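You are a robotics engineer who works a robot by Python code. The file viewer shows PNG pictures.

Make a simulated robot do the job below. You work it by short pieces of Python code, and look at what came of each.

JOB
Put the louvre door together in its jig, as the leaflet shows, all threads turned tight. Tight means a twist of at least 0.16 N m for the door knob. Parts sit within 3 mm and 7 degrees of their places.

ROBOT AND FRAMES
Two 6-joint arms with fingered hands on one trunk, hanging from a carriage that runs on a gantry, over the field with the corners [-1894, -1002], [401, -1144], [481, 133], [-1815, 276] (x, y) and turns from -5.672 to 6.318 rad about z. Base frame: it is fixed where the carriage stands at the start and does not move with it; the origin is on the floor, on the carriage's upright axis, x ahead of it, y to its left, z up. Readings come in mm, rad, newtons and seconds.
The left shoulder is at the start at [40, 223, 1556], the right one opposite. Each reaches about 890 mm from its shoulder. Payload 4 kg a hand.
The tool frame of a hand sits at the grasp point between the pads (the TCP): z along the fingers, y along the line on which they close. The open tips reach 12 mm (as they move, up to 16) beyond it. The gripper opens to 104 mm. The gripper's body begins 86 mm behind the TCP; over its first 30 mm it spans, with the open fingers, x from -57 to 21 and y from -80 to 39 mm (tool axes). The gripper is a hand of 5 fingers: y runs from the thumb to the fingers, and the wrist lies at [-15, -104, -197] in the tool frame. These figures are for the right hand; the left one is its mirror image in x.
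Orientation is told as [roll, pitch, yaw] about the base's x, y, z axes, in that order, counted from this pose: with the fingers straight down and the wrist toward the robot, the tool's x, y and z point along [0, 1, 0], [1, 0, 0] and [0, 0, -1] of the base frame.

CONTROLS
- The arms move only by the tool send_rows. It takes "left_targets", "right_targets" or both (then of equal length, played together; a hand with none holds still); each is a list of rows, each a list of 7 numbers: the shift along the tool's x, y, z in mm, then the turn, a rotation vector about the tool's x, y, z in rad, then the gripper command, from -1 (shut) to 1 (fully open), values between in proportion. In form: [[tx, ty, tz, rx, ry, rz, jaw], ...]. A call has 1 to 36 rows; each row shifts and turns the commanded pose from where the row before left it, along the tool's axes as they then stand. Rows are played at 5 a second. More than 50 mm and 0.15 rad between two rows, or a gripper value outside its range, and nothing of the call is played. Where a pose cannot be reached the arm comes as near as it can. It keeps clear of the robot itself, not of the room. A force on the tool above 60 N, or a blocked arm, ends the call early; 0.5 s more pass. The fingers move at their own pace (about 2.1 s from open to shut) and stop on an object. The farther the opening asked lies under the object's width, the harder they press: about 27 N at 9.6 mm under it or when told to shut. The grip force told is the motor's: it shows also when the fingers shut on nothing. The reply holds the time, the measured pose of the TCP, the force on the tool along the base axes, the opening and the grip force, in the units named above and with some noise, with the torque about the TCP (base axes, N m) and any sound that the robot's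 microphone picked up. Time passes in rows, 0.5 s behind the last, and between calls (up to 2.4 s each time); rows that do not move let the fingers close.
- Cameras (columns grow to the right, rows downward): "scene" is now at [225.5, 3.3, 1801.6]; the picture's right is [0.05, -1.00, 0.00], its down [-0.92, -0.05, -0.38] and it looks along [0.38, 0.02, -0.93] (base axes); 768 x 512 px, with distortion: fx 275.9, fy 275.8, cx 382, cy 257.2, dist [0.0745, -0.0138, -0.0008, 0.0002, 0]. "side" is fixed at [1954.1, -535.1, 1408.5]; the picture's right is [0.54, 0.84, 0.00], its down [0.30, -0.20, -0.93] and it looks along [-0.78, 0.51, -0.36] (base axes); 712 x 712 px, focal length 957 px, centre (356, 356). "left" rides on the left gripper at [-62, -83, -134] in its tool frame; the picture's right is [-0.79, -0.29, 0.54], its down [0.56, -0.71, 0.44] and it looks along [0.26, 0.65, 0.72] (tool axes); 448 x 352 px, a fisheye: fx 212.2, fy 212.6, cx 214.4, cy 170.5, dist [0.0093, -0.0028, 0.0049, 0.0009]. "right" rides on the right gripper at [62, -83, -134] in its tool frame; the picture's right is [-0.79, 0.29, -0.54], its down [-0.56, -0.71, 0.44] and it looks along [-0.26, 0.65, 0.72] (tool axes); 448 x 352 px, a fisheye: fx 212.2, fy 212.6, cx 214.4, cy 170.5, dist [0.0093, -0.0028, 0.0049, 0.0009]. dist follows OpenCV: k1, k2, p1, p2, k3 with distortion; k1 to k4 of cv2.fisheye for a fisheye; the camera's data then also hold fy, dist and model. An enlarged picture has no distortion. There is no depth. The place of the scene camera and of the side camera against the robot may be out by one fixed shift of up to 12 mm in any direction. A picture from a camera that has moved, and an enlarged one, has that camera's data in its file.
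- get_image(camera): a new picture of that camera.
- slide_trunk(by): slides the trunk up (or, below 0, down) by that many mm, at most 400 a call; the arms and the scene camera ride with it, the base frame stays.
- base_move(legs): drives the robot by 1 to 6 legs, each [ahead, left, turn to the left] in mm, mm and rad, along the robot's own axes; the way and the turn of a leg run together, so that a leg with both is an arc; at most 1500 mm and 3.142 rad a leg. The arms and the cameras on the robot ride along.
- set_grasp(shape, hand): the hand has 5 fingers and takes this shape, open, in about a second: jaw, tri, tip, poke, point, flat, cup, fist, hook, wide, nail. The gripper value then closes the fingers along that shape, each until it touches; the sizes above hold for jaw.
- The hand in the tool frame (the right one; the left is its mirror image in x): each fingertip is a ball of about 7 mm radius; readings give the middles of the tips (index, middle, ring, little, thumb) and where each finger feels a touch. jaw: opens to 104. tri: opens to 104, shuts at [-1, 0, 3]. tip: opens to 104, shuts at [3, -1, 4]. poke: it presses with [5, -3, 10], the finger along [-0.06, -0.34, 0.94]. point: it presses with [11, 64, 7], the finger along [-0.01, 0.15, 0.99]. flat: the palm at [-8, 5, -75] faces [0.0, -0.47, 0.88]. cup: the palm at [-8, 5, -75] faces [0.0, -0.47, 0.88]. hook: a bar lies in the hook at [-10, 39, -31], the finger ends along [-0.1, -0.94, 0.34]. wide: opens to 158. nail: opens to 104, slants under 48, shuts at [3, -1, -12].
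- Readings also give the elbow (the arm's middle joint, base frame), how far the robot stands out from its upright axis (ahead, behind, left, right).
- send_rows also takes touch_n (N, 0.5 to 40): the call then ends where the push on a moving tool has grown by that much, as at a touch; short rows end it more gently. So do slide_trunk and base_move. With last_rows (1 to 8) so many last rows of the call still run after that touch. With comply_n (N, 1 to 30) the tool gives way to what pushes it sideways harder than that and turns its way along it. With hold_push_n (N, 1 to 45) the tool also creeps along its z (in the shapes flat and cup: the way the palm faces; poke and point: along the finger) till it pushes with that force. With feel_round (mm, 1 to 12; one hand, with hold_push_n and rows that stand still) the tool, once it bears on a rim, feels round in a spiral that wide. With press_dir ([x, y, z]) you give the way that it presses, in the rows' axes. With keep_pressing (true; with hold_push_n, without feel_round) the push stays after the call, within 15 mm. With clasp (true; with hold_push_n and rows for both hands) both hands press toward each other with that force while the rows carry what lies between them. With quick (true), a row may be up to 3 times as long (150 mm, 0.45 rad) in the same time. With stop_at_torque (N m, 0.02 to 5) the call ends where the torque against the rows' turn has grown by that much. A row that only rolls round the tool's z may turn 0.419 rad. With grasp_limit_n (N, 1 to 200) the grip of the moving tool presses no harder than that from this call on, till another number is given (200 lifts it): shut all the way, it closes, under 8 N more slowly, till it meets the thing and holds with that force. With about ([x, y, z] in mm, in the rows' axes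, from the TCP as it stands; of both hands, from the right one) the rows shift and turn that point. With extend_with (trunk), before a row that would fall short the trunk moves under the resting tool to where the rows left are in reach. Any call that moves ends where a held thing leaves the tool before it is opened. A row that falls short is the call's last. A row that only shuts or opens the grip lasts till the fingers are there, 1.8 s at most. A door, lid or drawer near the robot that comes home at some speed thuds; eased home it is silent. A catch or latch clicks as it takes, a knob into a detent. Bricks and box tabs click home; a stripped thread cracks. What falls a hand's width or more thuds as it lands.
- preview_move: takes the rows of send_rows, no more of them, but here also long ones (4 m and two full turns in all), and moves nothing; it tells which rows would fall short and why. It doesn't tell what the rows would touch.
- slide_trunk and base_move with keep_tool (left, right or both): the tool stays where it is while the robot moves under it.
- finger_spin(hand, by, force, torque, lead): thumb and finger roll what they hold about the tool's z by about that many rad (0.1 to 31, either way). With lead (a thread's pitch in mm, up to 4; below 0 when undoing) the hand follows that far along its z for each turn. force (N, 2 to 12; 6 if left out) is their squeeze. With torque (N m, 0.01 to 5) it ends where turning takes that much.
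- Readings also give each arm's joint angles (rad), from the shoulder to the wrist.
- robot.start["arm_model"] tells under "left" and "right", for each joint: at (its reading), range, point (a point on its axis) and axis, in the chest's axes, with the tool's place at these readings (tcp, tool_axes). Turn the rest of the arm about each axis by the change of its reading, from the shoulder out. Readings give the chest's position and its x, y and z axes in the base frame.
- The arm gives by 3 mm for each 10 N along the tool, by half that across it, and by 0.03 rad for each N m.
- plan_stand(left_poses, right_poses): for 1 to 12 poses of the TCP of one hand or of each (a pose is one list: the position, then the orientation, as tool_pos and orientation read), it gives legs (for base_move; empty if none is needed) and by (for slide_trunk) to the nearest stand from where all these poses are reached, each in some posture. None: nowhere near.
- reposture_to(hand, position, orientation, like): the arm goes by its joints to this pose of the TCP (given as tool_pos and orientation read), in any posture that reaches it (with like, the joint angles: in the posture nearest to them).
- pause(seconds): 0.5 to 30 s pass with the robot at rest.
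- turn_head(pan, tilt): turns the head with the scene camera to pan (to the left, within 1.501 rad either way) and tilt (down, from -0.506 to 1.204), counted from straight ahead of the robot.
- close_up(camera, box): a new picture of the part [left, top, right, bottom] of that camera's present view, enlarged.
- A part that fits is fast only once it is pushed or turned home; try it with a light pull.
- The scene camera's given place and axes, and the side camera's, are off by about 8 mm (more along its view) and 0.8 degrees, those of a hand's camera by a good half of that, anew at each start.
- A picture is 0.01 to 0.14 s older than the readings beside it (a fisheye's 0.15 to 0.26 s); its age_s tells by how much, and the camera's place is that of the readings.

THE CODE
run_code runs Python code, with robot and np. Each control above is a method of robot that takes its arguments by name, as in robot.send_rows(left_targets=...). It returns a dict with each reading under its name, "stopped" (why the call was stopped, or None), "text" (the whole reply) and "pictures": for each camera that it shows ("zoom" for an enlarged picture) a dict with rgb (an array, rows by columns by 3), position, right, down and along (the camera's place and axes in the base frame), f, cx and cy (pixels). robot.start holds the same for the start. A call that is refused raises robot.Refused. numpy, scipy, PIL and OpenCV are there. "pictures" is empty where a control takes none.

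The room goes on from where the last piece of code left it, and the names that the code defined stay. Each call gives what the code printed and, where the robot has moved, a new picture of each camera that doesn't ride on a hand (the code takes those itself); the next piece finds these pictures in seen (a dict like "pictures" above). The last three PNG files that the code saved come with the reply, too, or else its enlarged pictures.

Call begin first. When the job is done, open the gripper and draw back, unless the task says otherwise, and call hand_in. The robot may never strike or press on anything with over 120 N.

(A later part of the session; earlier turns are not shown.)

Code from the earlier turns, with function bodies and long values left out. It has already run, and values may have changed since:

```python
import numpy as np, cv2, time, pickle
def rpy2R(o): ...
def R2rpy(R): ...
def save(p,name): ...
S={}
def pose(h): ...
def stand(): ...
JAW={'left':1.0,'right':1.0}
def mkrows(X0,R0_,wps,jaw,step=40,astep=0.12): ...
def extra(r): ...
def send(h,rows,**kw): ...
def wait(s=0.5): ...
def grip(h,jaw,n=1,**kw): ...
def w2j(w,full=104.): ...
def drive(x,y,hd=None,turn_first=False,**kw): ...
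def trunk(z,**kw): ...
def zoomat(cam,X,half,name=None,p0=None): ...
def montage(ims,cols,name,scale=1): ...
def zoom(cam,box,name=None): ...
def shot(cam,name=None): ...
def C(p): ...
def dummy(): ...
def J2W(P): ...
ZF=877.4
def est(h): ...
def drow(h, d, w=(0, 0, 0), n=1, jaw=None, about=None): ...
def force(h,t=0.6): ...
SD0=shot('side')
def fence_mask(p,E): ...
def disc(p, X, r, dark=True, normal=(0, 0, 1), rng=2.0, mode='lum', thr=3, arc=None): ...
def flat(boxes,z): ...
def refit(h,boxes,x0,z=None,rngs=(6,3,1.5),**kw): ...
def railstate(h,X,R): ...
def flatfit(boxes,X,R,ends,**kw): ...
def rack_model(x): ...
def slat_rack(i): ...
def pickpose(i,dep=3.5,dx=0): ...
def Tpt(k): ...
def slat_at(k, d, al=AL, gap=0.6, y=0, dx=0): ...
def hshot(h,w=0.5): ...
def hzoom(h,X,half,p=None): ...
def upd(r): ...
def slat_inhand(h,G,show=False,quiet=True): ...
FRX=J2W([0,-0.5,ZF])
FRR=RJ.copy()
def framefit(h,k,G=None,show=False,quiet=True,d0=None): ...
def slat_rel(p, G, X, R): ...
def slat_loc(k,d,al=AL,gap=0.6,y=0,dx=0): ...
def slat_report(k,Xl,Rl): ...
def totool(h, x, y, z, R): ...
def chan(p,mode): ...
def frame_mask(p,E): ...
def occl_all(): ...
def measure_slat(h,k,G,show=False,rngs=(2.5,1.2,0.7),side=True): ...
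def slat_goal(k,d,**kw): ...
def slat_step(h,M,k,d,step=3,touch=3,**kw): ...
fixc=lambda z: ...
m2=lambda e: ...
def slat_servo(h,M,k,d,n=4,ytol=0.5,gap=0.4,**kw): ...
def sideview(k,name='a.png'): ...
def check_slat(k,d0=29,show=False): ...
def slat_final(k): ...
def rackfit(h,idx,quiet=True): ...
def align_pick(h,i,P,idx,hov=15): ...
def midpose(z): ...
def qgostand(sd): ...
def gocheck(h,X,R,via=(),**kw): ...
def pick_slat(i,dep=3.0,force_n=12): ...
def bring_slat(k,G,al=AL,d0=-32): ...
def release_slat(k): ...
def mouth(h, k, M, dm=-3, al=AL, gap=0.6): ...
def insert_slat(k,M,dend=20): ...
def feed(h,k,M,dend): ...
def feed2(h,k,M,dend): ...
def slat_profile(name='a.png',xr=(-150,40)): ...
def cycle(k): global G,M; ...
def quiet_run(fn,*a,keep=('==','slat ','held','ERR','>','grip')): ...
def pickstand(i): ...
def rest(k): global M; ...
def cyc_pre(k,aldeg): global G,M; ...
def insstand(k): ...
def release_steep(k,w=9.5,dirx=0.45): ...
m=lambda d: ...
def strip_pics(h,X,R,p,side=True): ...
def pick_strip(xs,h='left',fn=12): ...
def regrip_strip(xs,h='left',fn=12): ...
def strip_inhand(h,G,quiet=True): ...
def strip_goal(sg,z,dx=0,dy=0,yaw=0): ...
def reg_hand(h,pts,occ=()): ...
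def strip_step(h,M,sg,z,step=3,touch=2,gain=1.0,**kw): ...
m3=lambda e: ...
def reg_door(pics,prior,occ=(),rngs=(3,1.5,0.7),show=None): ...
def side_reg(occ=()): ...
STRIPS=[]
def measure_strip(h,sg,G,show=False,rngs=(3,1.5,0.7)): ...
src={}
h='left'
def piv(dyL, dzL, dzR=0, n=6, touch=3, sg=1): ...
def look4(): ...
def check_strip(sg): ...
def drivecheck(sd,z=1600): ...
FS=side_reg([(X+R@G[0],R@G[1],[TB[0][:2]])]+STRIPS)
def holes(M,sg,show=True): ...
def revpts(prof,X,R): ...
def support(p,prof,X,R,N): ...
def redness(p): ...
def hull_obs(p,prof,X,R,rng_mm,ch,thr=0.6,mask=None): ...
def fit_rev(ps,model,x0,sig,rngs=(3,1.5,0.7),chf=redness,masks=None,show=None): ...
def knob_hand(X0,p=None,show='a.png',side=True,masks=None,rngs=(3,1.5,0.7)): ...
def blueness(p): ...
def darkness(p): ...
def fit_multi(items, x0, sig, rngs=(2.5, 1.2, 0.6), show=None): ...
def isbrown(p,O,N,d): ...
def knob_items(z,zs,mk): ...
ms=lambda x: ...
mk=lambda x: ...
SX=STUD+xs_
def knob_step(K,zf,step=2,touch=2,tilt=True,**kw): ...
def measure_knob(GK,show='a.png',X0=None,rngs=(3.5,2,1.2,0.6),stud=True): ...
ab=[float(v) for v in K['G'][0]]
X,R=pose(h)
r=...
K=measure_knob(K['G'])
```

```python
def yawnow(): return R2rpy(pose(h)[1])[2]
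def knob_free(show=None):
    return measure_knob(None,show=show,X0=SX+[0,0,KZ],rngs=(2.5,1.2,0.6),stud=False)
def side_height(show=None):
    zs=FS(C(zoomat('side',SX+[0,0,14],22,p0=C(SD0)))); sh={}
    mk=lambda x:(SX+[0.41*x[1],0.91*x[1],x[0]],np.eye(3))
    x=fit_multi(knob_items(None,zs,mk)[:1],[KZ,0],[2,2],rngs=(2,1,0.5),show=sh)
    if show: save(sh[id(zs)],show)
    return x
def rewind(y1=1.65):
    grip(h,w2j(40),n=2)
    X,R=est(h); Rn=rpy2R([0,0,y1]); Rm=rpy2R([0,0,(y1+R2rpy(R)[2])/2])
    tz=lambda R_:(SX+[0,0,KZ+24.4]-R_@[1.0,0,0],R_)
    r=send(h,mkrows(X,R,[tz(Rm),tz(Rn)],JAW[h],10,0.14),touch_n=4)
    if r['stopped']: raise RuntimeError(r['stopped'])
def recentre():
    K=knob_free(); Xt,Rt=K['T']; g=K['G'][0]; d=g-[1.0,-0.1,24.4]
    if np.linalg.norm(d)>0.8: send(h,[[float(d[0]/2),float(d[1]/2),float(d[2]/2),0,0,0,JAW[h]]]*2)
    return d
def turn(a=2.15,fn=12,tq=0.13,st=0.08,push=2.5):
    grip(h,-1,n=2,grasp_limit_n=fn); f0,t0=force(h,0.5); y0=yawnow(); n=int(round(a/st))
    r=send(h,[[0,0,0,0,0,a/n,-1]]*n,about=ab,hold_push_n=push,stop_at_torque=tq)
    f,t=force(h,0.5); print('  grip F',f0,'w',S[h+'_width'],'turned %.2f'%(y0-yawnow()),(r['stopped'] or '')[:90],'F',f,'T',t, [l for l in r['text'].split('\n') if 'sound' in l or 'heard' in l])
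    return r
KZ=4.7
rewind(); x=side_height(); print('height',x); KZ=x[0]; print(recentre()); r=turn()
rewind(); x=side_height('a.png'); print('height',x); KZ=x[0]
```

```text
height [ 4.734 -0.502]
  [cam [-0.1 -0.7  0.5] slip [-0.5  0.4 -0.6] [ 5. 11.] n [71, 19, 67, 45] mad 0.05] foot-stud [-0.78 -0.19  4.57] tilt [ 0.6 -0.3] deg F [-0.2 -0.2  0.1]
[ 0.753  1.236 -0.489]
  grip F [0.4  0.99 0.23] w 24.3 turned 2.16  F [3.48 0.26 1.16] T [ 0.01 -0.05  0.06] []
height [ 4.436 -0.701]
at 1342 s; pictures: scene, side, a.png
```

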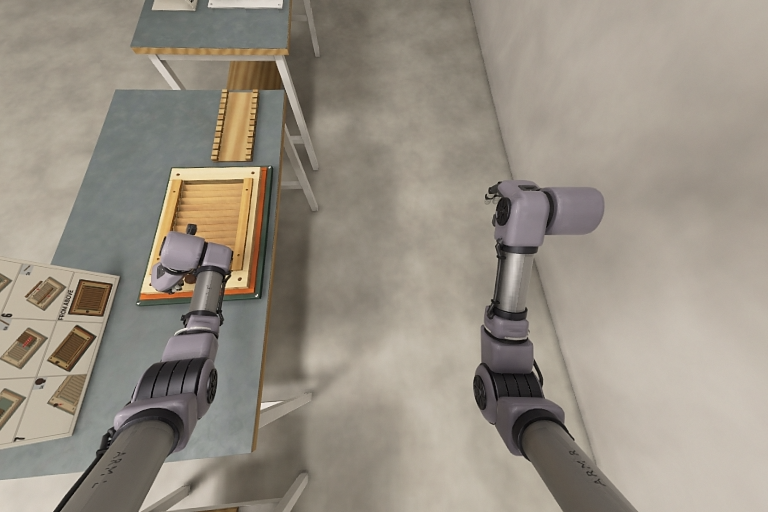

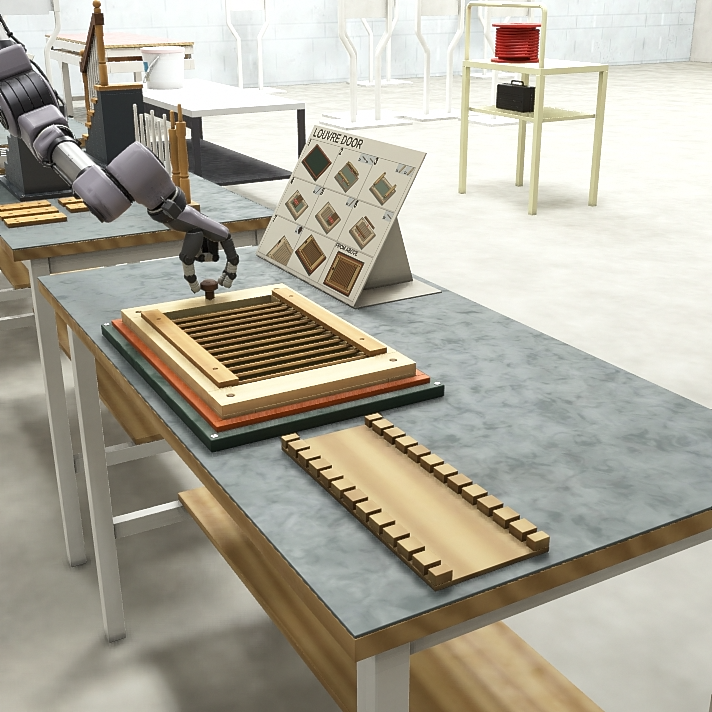

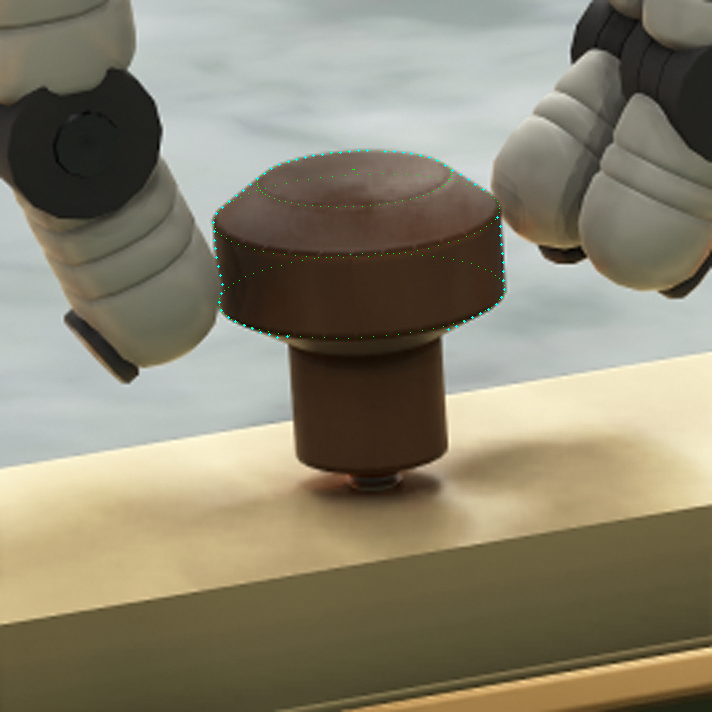

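```python
import io,contextlib
def cycles(n,zmin=0.0):
    global KZ
    for i in range(n):
        with contextlib.redirect_stdout(io.StringIO()): d=recentre()
        r=turn(); 
        if r['stopped']: return r
        rewind(); x=side_height('a.png'); print(i,'recentre',np.round(d,1),'height',np.round(x,2)); KZ=x[0]
        if KZ<zmin: break
r=cycles(6,0.8)
```

```text
grip F [0.55 0.54 0.06] w 21.7 turned 2.15  F [ 1.11 -0.78  2.97] T [-0.02 -0.04  0.02] []
0 recentre [ 1.1 -0.8  1.6] height [ 4.12 -0.67]
  grip F [0.13 0.38 0.05] w 21.6 turned 2.14  F [3.71 1.29 3.99] T [ 0.   -0.05  0.03] []
1 recentre [2.7 0.1 0.1] height [ 3.72 -0.86]
  grip F [-0.54  0.81 -0.07] w 22.0 turned 2.15  F [ 2.51 -0.03  2.02] T [-0.02 -0.05  0.03] []
2 recentre [-1.6  0.1 -0.6] height [ 3.41 -0.82]
  grip F [0.07 0.   0.08] w 23.8 turned 2.15  F [4.04 0.84 1.87] T [0.   0.01 0.01] []
3 recentre [ 1.5 -1.1  0.2] height [ 3.07 -0.82]
  grip F [ 0.5   0.54 -0.02] w 23.1 turned 2.15  F [2.97 0.   1.27] T [-0.02 -0.02  0.04] []
4 recentre [ 1.5  1.1 -0.4] height [ 2.75 -0.77]
  grip F [-0.09  0.85  0.58] w 23.3 turned 2.14  F [ 2.61 -0.12  3.32] T [-0.03 -0.02  0.03] []
5 recentre [ 0.7 -0.5  0.2] height [ 2.37 -0.9 ]
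at 1433 s; pictures: scene, side, a.png
```

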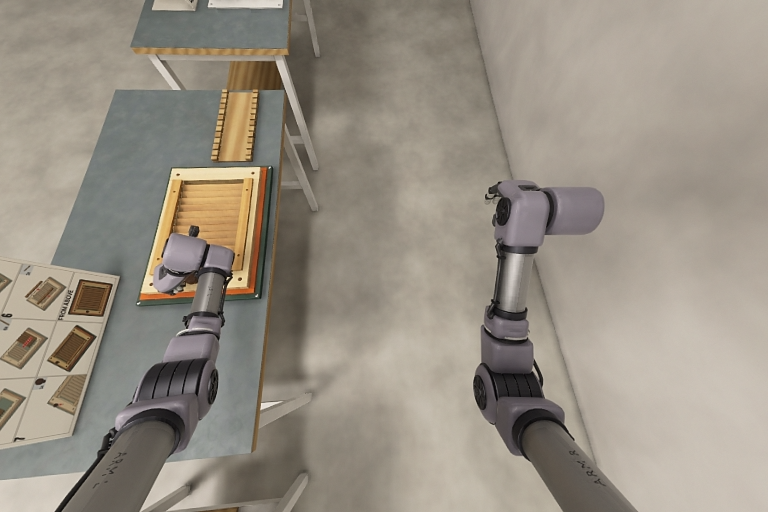

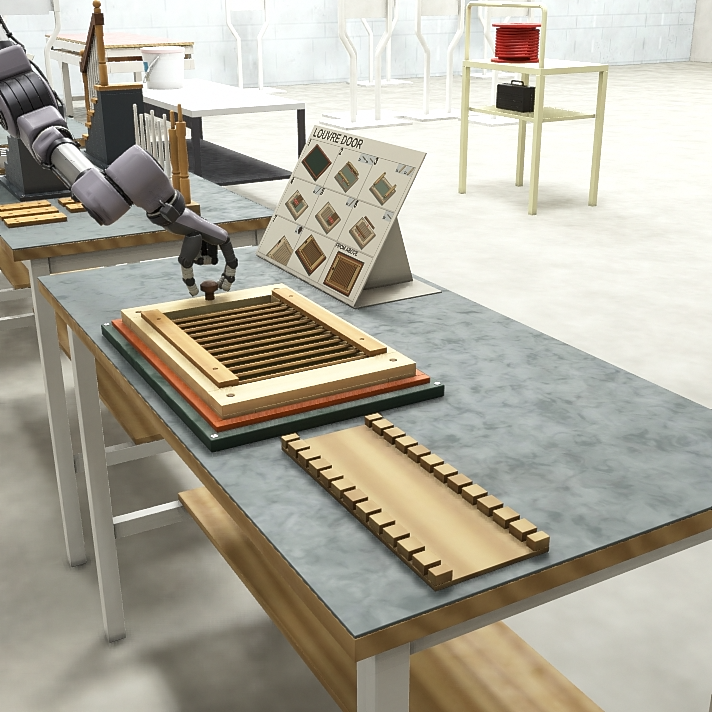

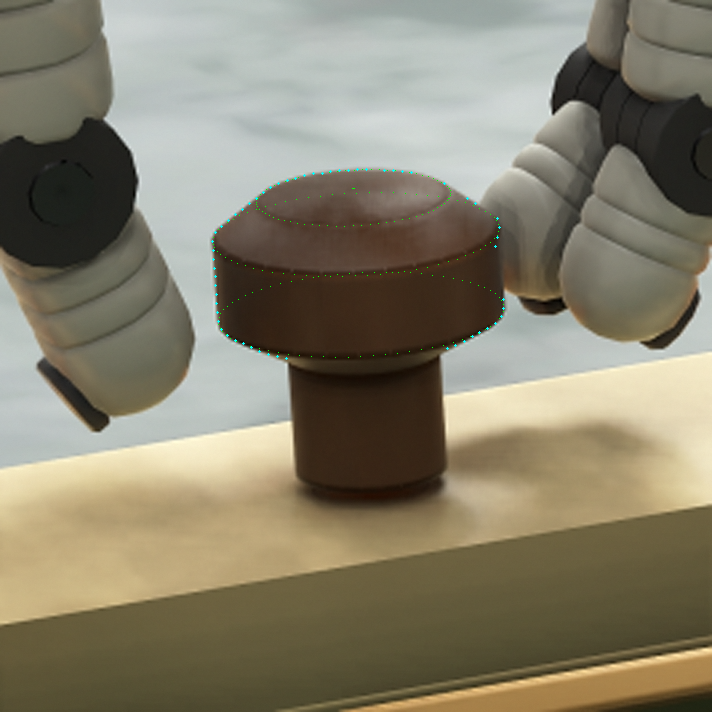

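```python
r=cycles(9,-1.0); print(None if r is None else r['stopped']); print(yawnow())
```

```text
grip F [0.26 1.01 0.11] w 20.7 turned 2.14  F [4.31 2.55 1.22] T [-0.01 -0.05  0.03] []
0 recentre [-0.4  0.5 -1.3] height [ 2.02 -0.96]
  grip F [ 0.07  0.34 -0.02] w 21.6 turned 2.15  F [4.96 1.83 1.12] T [ 0.   -0.09  0.04] []
1 recentre [-0.4 -0.2  0.2] height [ 1.68 -0.92]
  grip F [-0.67  1.06  0.27] w 23.4 turned 2.15  F [ 3.69 -0.17  2.59] T [ 0.01 -0.04  0.03] []
2 recentre [-1.4  0.3 -0.2] height [ 1.33 -0.94]
  grip F [0.62 0.16 0.01] w 20.7 turned 2.15  F [5.77 3.45 1.49] T [ 0.   -0.04  0.06] []
3 recentre [ 0.9 -0.7 -0.7] height [ 1.   -0.96]
  grip F [0.29 0.62 0.13] w 21.9 turned 0.27 stopped in row 4 (left hand): the torque grew by the amount asked; the commanded pose is n F [-0.01  0.12  0.62] T [ 0.04 -0.01  0.12] []
stopped in row 4 (left hand): the torque grew by the amount asked; the commanded pose is now the measured one
1.383
at 1501 s; pictures: scene, side, a.png
```

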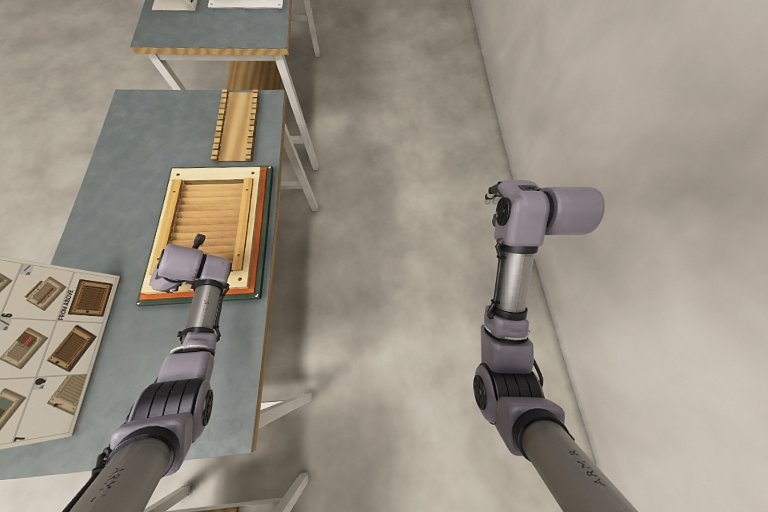

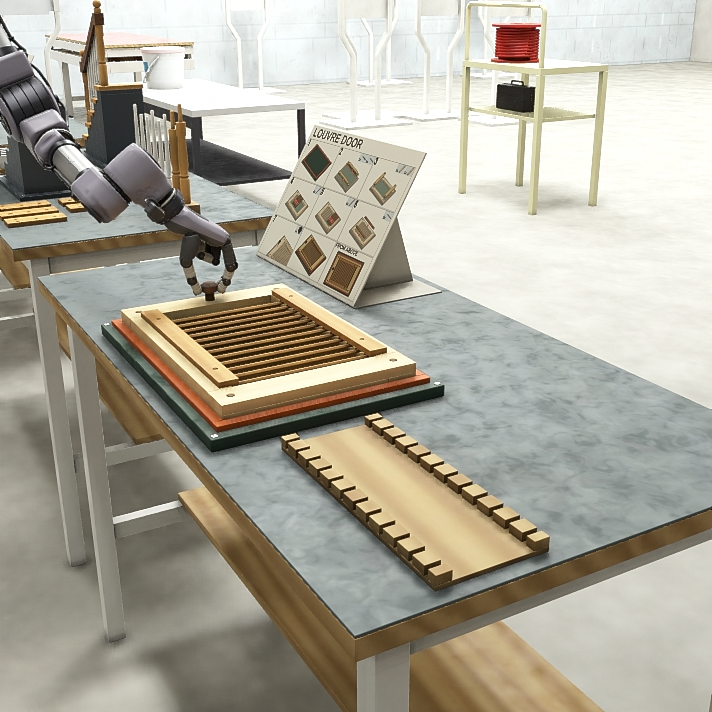

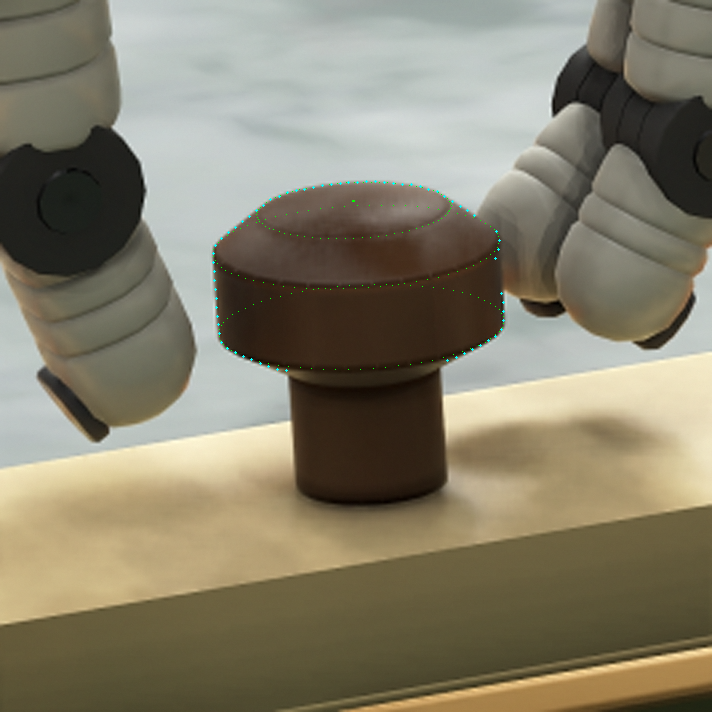

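```python
def tq(n=10):
    T=[];Fs=[]
    for i in range(n):
        r=wait(0.5); T.append(S[h+'_ft_torque']); Fs.append(S[h+'_mean force'])
    T=np.array(T); return T.mean(0),T.std(0),np.mean(Fs,0)
print('now',tq(8))
grip(h,-1,n=3,grasp_limit_n=22); print('firm',tq(8),S[h+'_grasp_force'],S[h+'_width'],S.get(h+'_touch'))
for i in range(10):
    r=send(h,[[0,0,0,0,0,0.015,-1]]*3,about=ab,stop_at_torque=0.1)
    t,sd_,f=tq(8); print(i,(r['stopped'] or '')[:40],'yaw %.3f'%yawnow(),'T',np.round(t,3),np.round(sd_[2],3),'F',np.round(f,1),[l for l in r['text'].split('\n') if 'sound' in l or 'crack' in l])
    if t[2]>0.215: break
```

```text
now (array([0.016, 0.004, 0.119]), array([0.021, 0.021, 0.017]), array([ 0.054, -0.071,  0.43 ]))
firm (array([-0.024, -0.014,  0.099]), array([0.021, 0.023, 0.023]), array([ 0.071,  0.26 , -0.065])) 21.4 20.4 [[-6.8, 12.7, 2.5], [7.9, 11.1, 3.3], None, None, [-0.3, -16.2, 2.7]]
0  yaw 1.336 T [-0.008 -0.002  0.153] 0.024 F [ 0.1 -0.   0.1] []
1  yaw 1.294 T [ 0.002 -0.015  0.185] 0.017 F [-1.6  0.8  0.4] []
2  yaw 1.248 T [-0.027 -0.011  0.2  ] 0.018 F [-0.7 -0.  -0. ] []
3  yaw 1.206 T [-0.02  -0.014  0.249] 0.016 F [ 0.2 -0.  -0. ] []
at 1530 s; pictures: scene, side
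```

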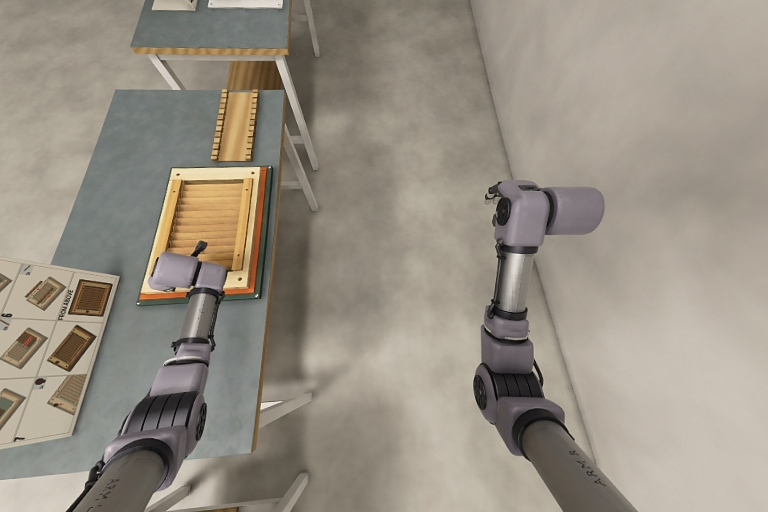

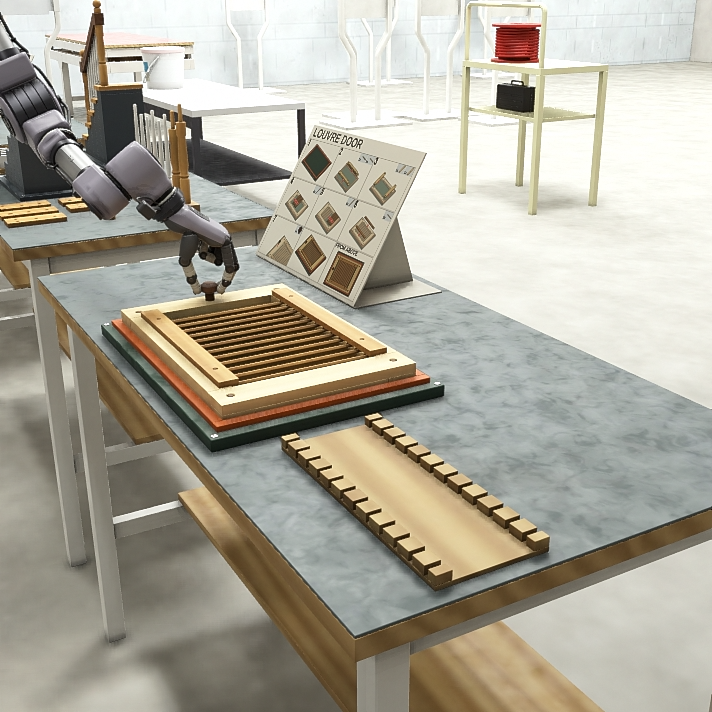

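```python
print('held',tq(8))
grip(h,w2j(46),n=3); print('open',tq(8),S.get(h+'_touch'))
r=send(h,drow(h,[0,0,50],n=6),touch_n=3); print(r['stopped'])
KZ=0.9; print(side_height())
p=hshot(h)
z=hzoom(h,SX+[0,0,14],36,p); zs=FS(C(zoomat('side',SX+[0,0,10],22,p0=C(SD0))))
montage([cv2.resize(z['rgb'],(712,712),interpolation=cv2.INTER_CUBIC),zs['rgb']],2,'a.png',0.9)
```

```text
held (array([-0.021, -0.008,  0.225]), array([0.024, 0.014, 0.021]), array([ 0.235, -0.131, -0.059]))
open (array([-0.006, -0.005,  0.005]), array([0.02 , 0.017, 0.013]), array([ 0.12 ,  0.002, -0.011])) None
None
[ 0.95  -0.795]
at 1543 s; pictures: scene, side, a.png
```

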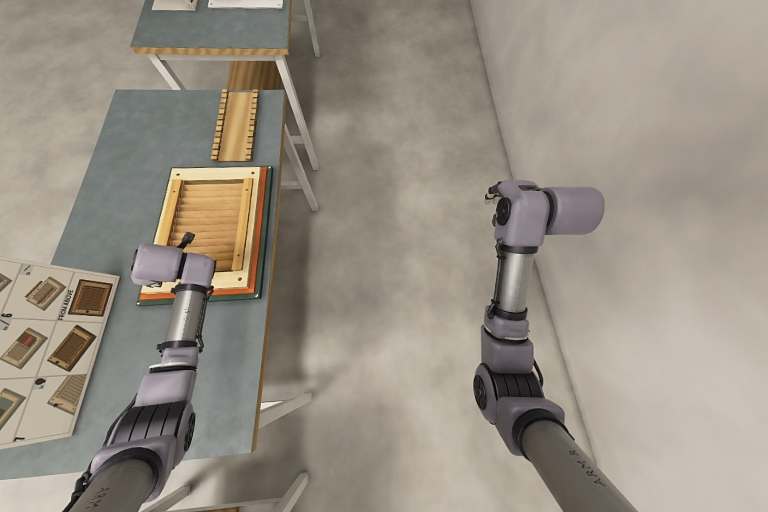

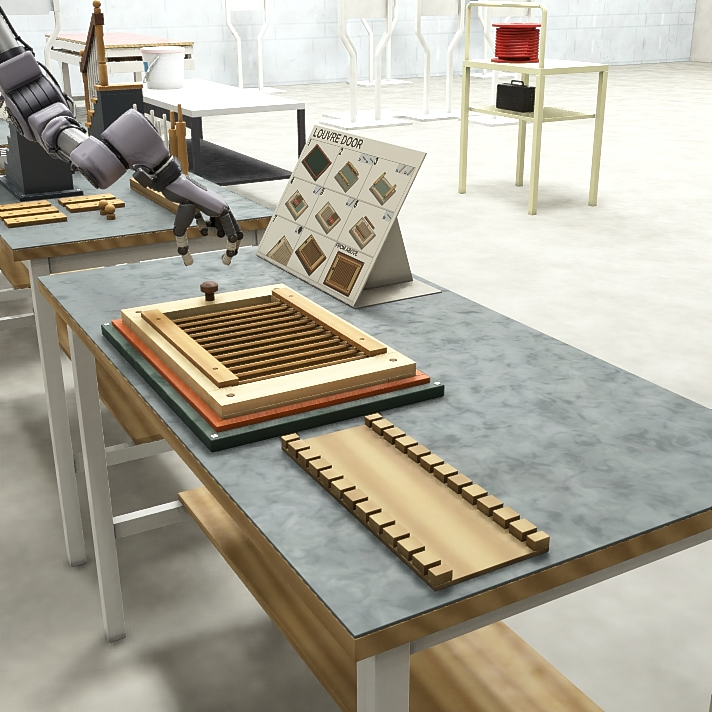

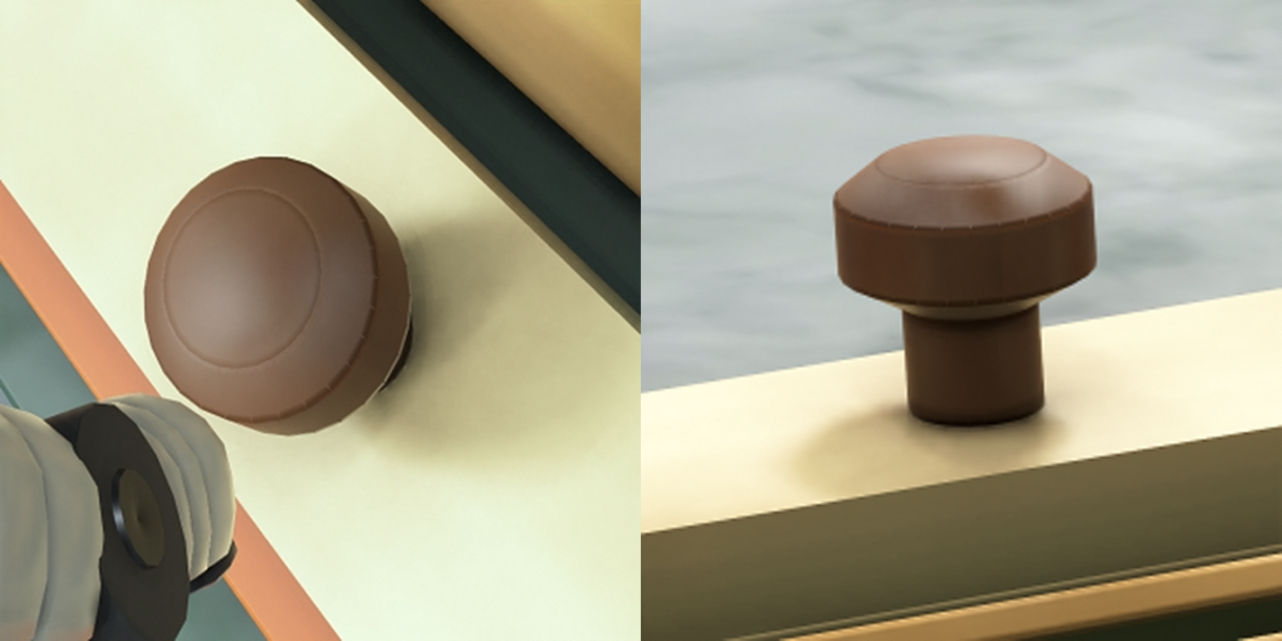

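```python
X,R=est(h)
gocheck(h,X+[-60,-30,120],rpy2R([0,0,0.5]),via=[(X+[0,0,60],R)])
grip(h,1,n=2,grasp_limit_n=200)
wait(0.6)
zs=zoomat('side',FRX+[0,0,25],175,p0=C(SD0))
zl=zoom('side',[262,215,392,310])
ps_=C(shot('scene')); zc=zoomat('scene',FRX+[0,0,25],115,p0=ps_)
save(zs['rgb'],'a.png'); save(zc['rgb'],'b.png'); save(zl['rgb'],'c.png')
```

```text
at 1551 s; pictures: scene, side, a.png, b.png, c.png
```

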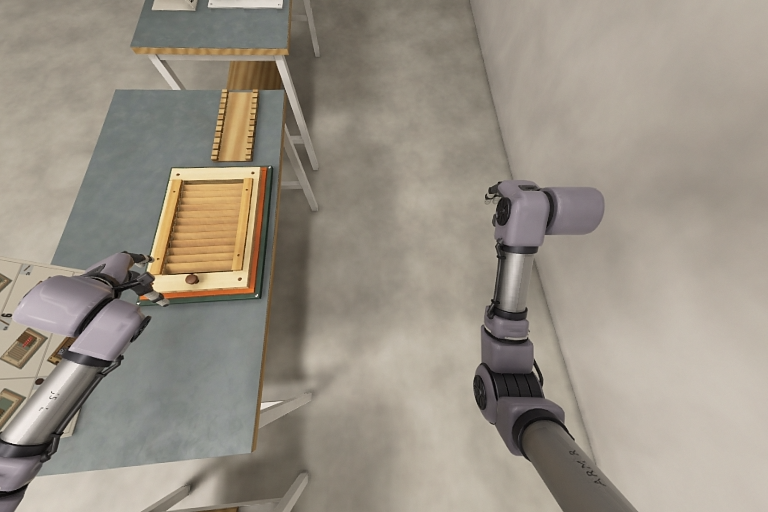

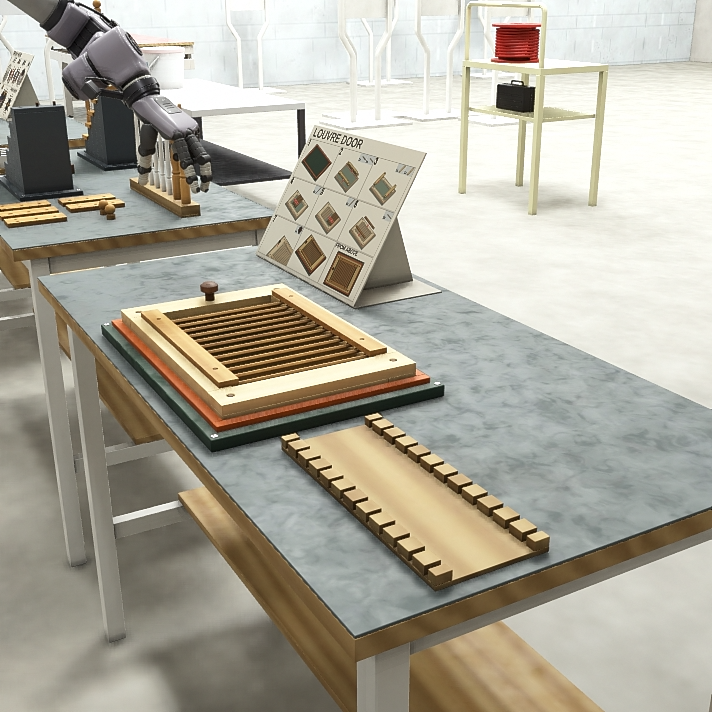

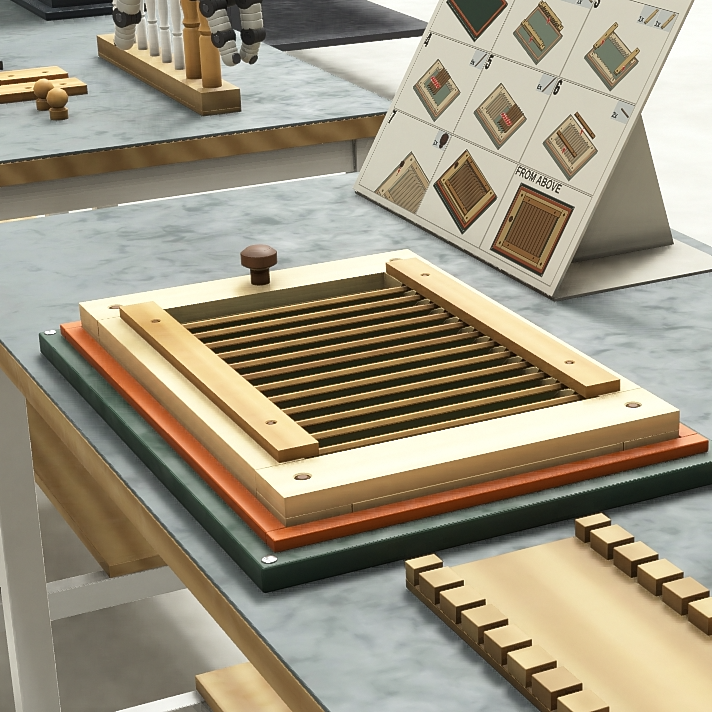

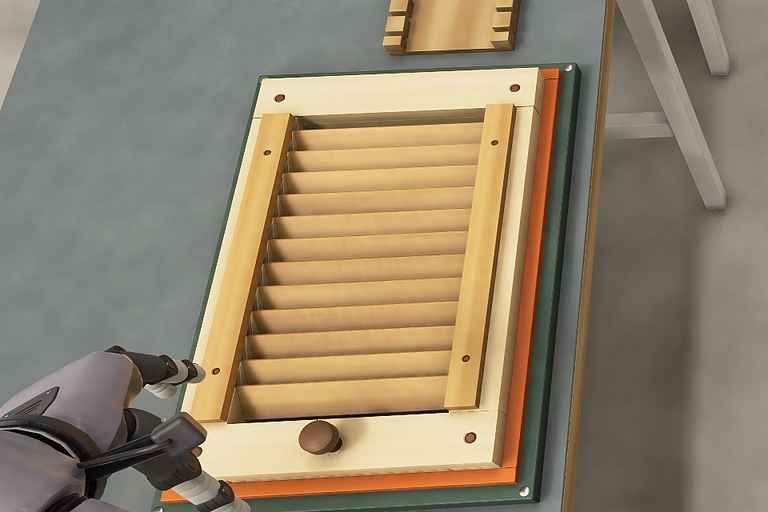

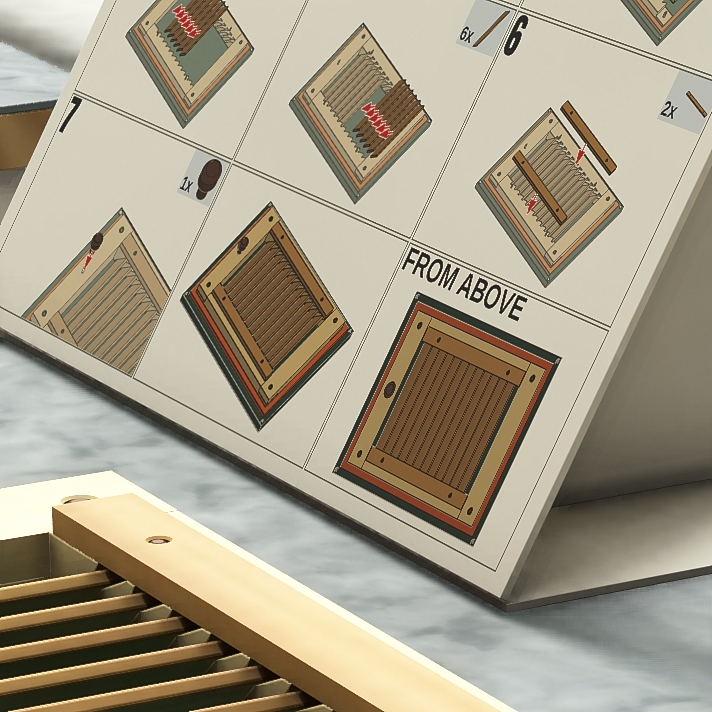

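```python
ims=[]
for a,b in((-160,-125),(-160,125),(160,-125),(160,125)):
    z_=zoomat('side',FRX+FRR@[a,b,25],52,p0=C(SD0)); ims.append(z_['rgb'])
montage(ims,2,'a.png',0.95)
z_=zoomat('side',FRX+FRR@[0,0,25],100,p0=C(SD0)); save(z_['rgb'],'b.png')
zs_=[C(zoomat('side',J2W([a,b,ZF+20]),59,p0=C(SD0))) for a,b in((190,-110),(190,110),(-190,-110),(-190,110),(0,-140))]
o=reg_door(zs_,[2,2,2,0.002,0.002,0.004],STRIPS); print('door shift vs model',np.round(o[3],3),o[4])
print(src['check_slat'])
```

```text
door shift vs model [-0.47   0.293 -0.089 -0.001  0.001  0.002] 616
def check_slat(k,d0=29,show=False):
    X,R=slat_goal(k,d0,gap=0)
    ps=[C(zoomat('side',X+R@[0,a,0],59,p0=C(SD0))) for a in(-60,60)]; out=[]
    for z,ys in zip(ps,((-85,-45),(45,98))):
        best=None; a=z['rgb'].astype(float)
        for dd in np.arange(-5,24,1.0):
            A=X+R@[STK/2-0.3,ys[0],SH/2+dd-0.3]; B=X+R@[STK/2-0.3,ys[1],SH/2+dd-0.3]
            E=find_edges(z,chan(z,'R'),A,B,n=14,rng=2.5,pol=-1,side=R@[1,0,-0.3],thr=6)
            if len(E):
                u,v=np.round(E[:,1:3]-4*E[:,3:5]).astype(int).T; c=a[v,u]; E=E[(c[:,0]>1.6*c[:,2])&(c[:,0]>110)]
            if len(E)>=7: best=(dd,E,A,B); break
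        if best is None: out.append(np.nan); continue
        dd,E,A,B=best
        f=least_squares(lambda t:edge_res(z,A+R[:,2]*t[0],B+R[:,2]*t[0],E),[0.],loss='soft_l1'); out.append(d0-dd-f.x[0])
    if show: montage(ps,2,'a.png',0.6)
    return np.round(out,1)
at 1551 s; pictures: a.png, b.png
```

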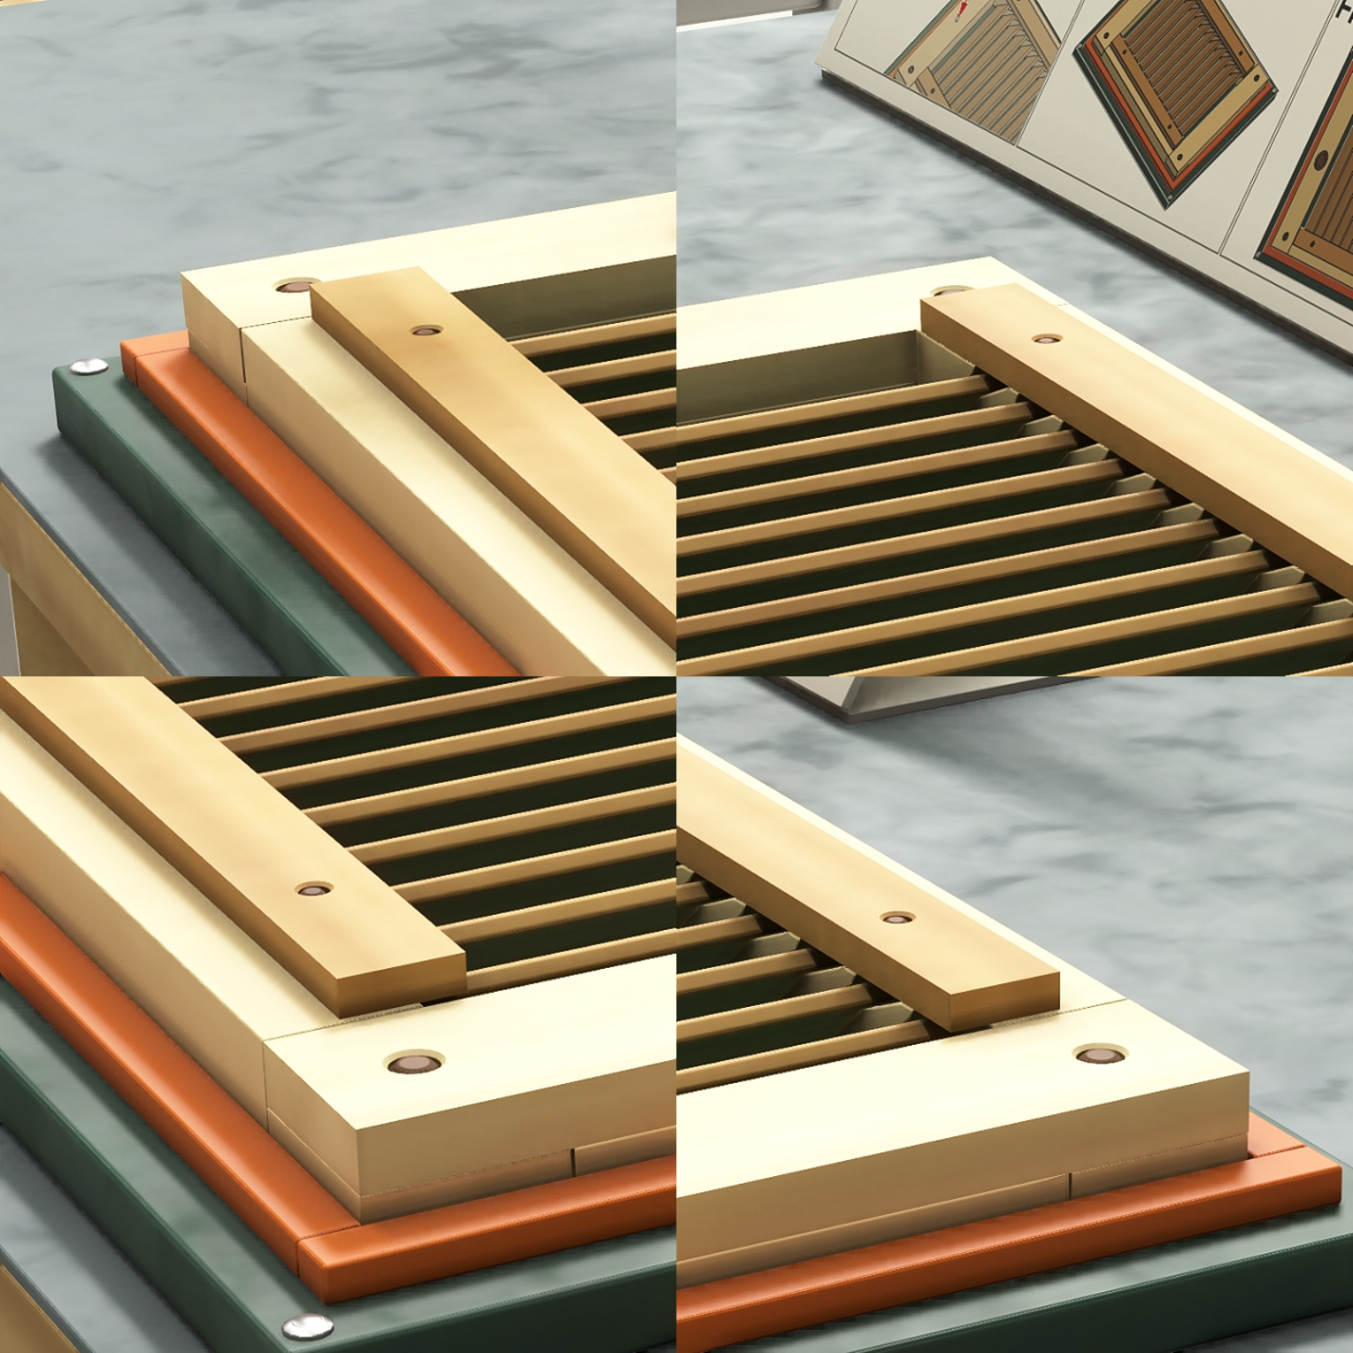

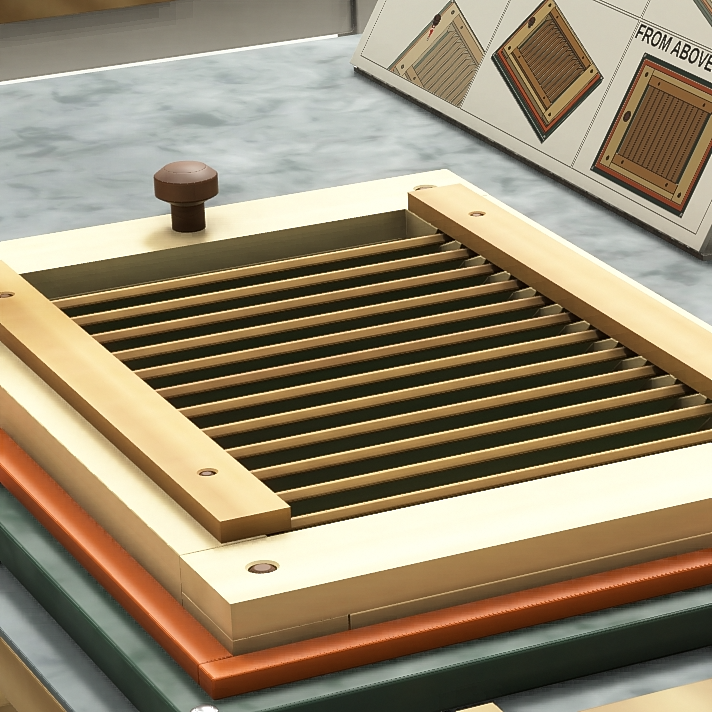

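```python
trunk(1600)
dc=drivecheck([-150,-560,stand()[2],1600]); print(dc)
if min(dc.values())>50: drive(-150,-560)
grip('right',1,n=2); wait(1)
print(pose('left')[0],pose('right')[0],S['left_width'],S['right_width'],S.get('left_touch'),S.get('right_touch'))
```

```text
trunk >  [  -1.    -403.2     -0.117 1599.2  ] 
{'left': 376, 'right': 1017}
  drive >  [-149.    -561.      -0.123 1599.1  ] 
[ 323.6 -103.9 1196.8] [ 373.1 -895.9 1252.8] 98.8 103.4 None None
at 1557 s; pictures: scene, side
```

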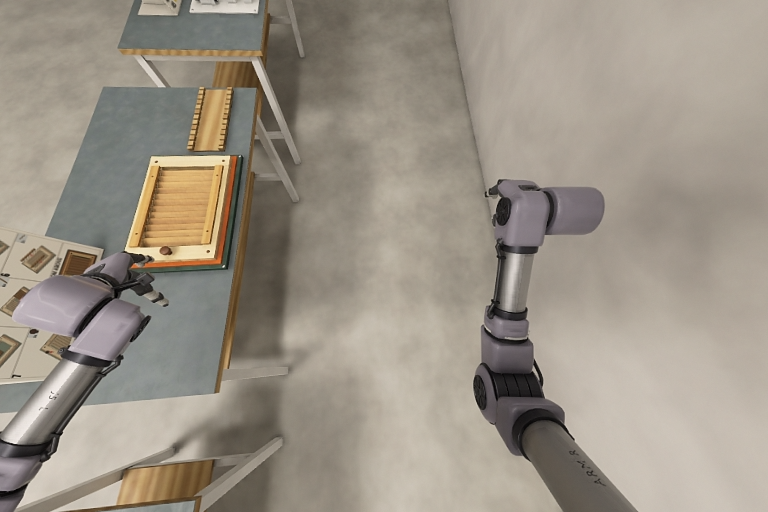

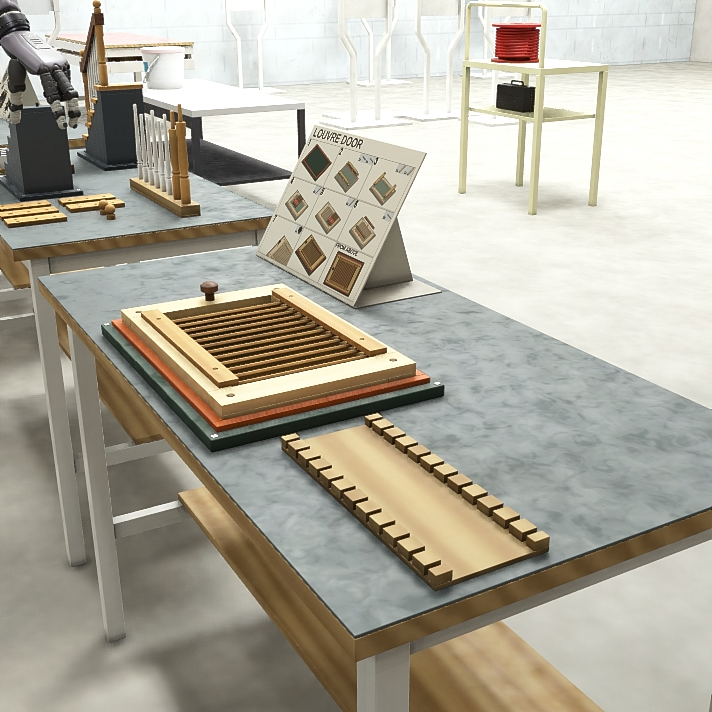

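Request:
hand_in()

```text
Handed in.
```

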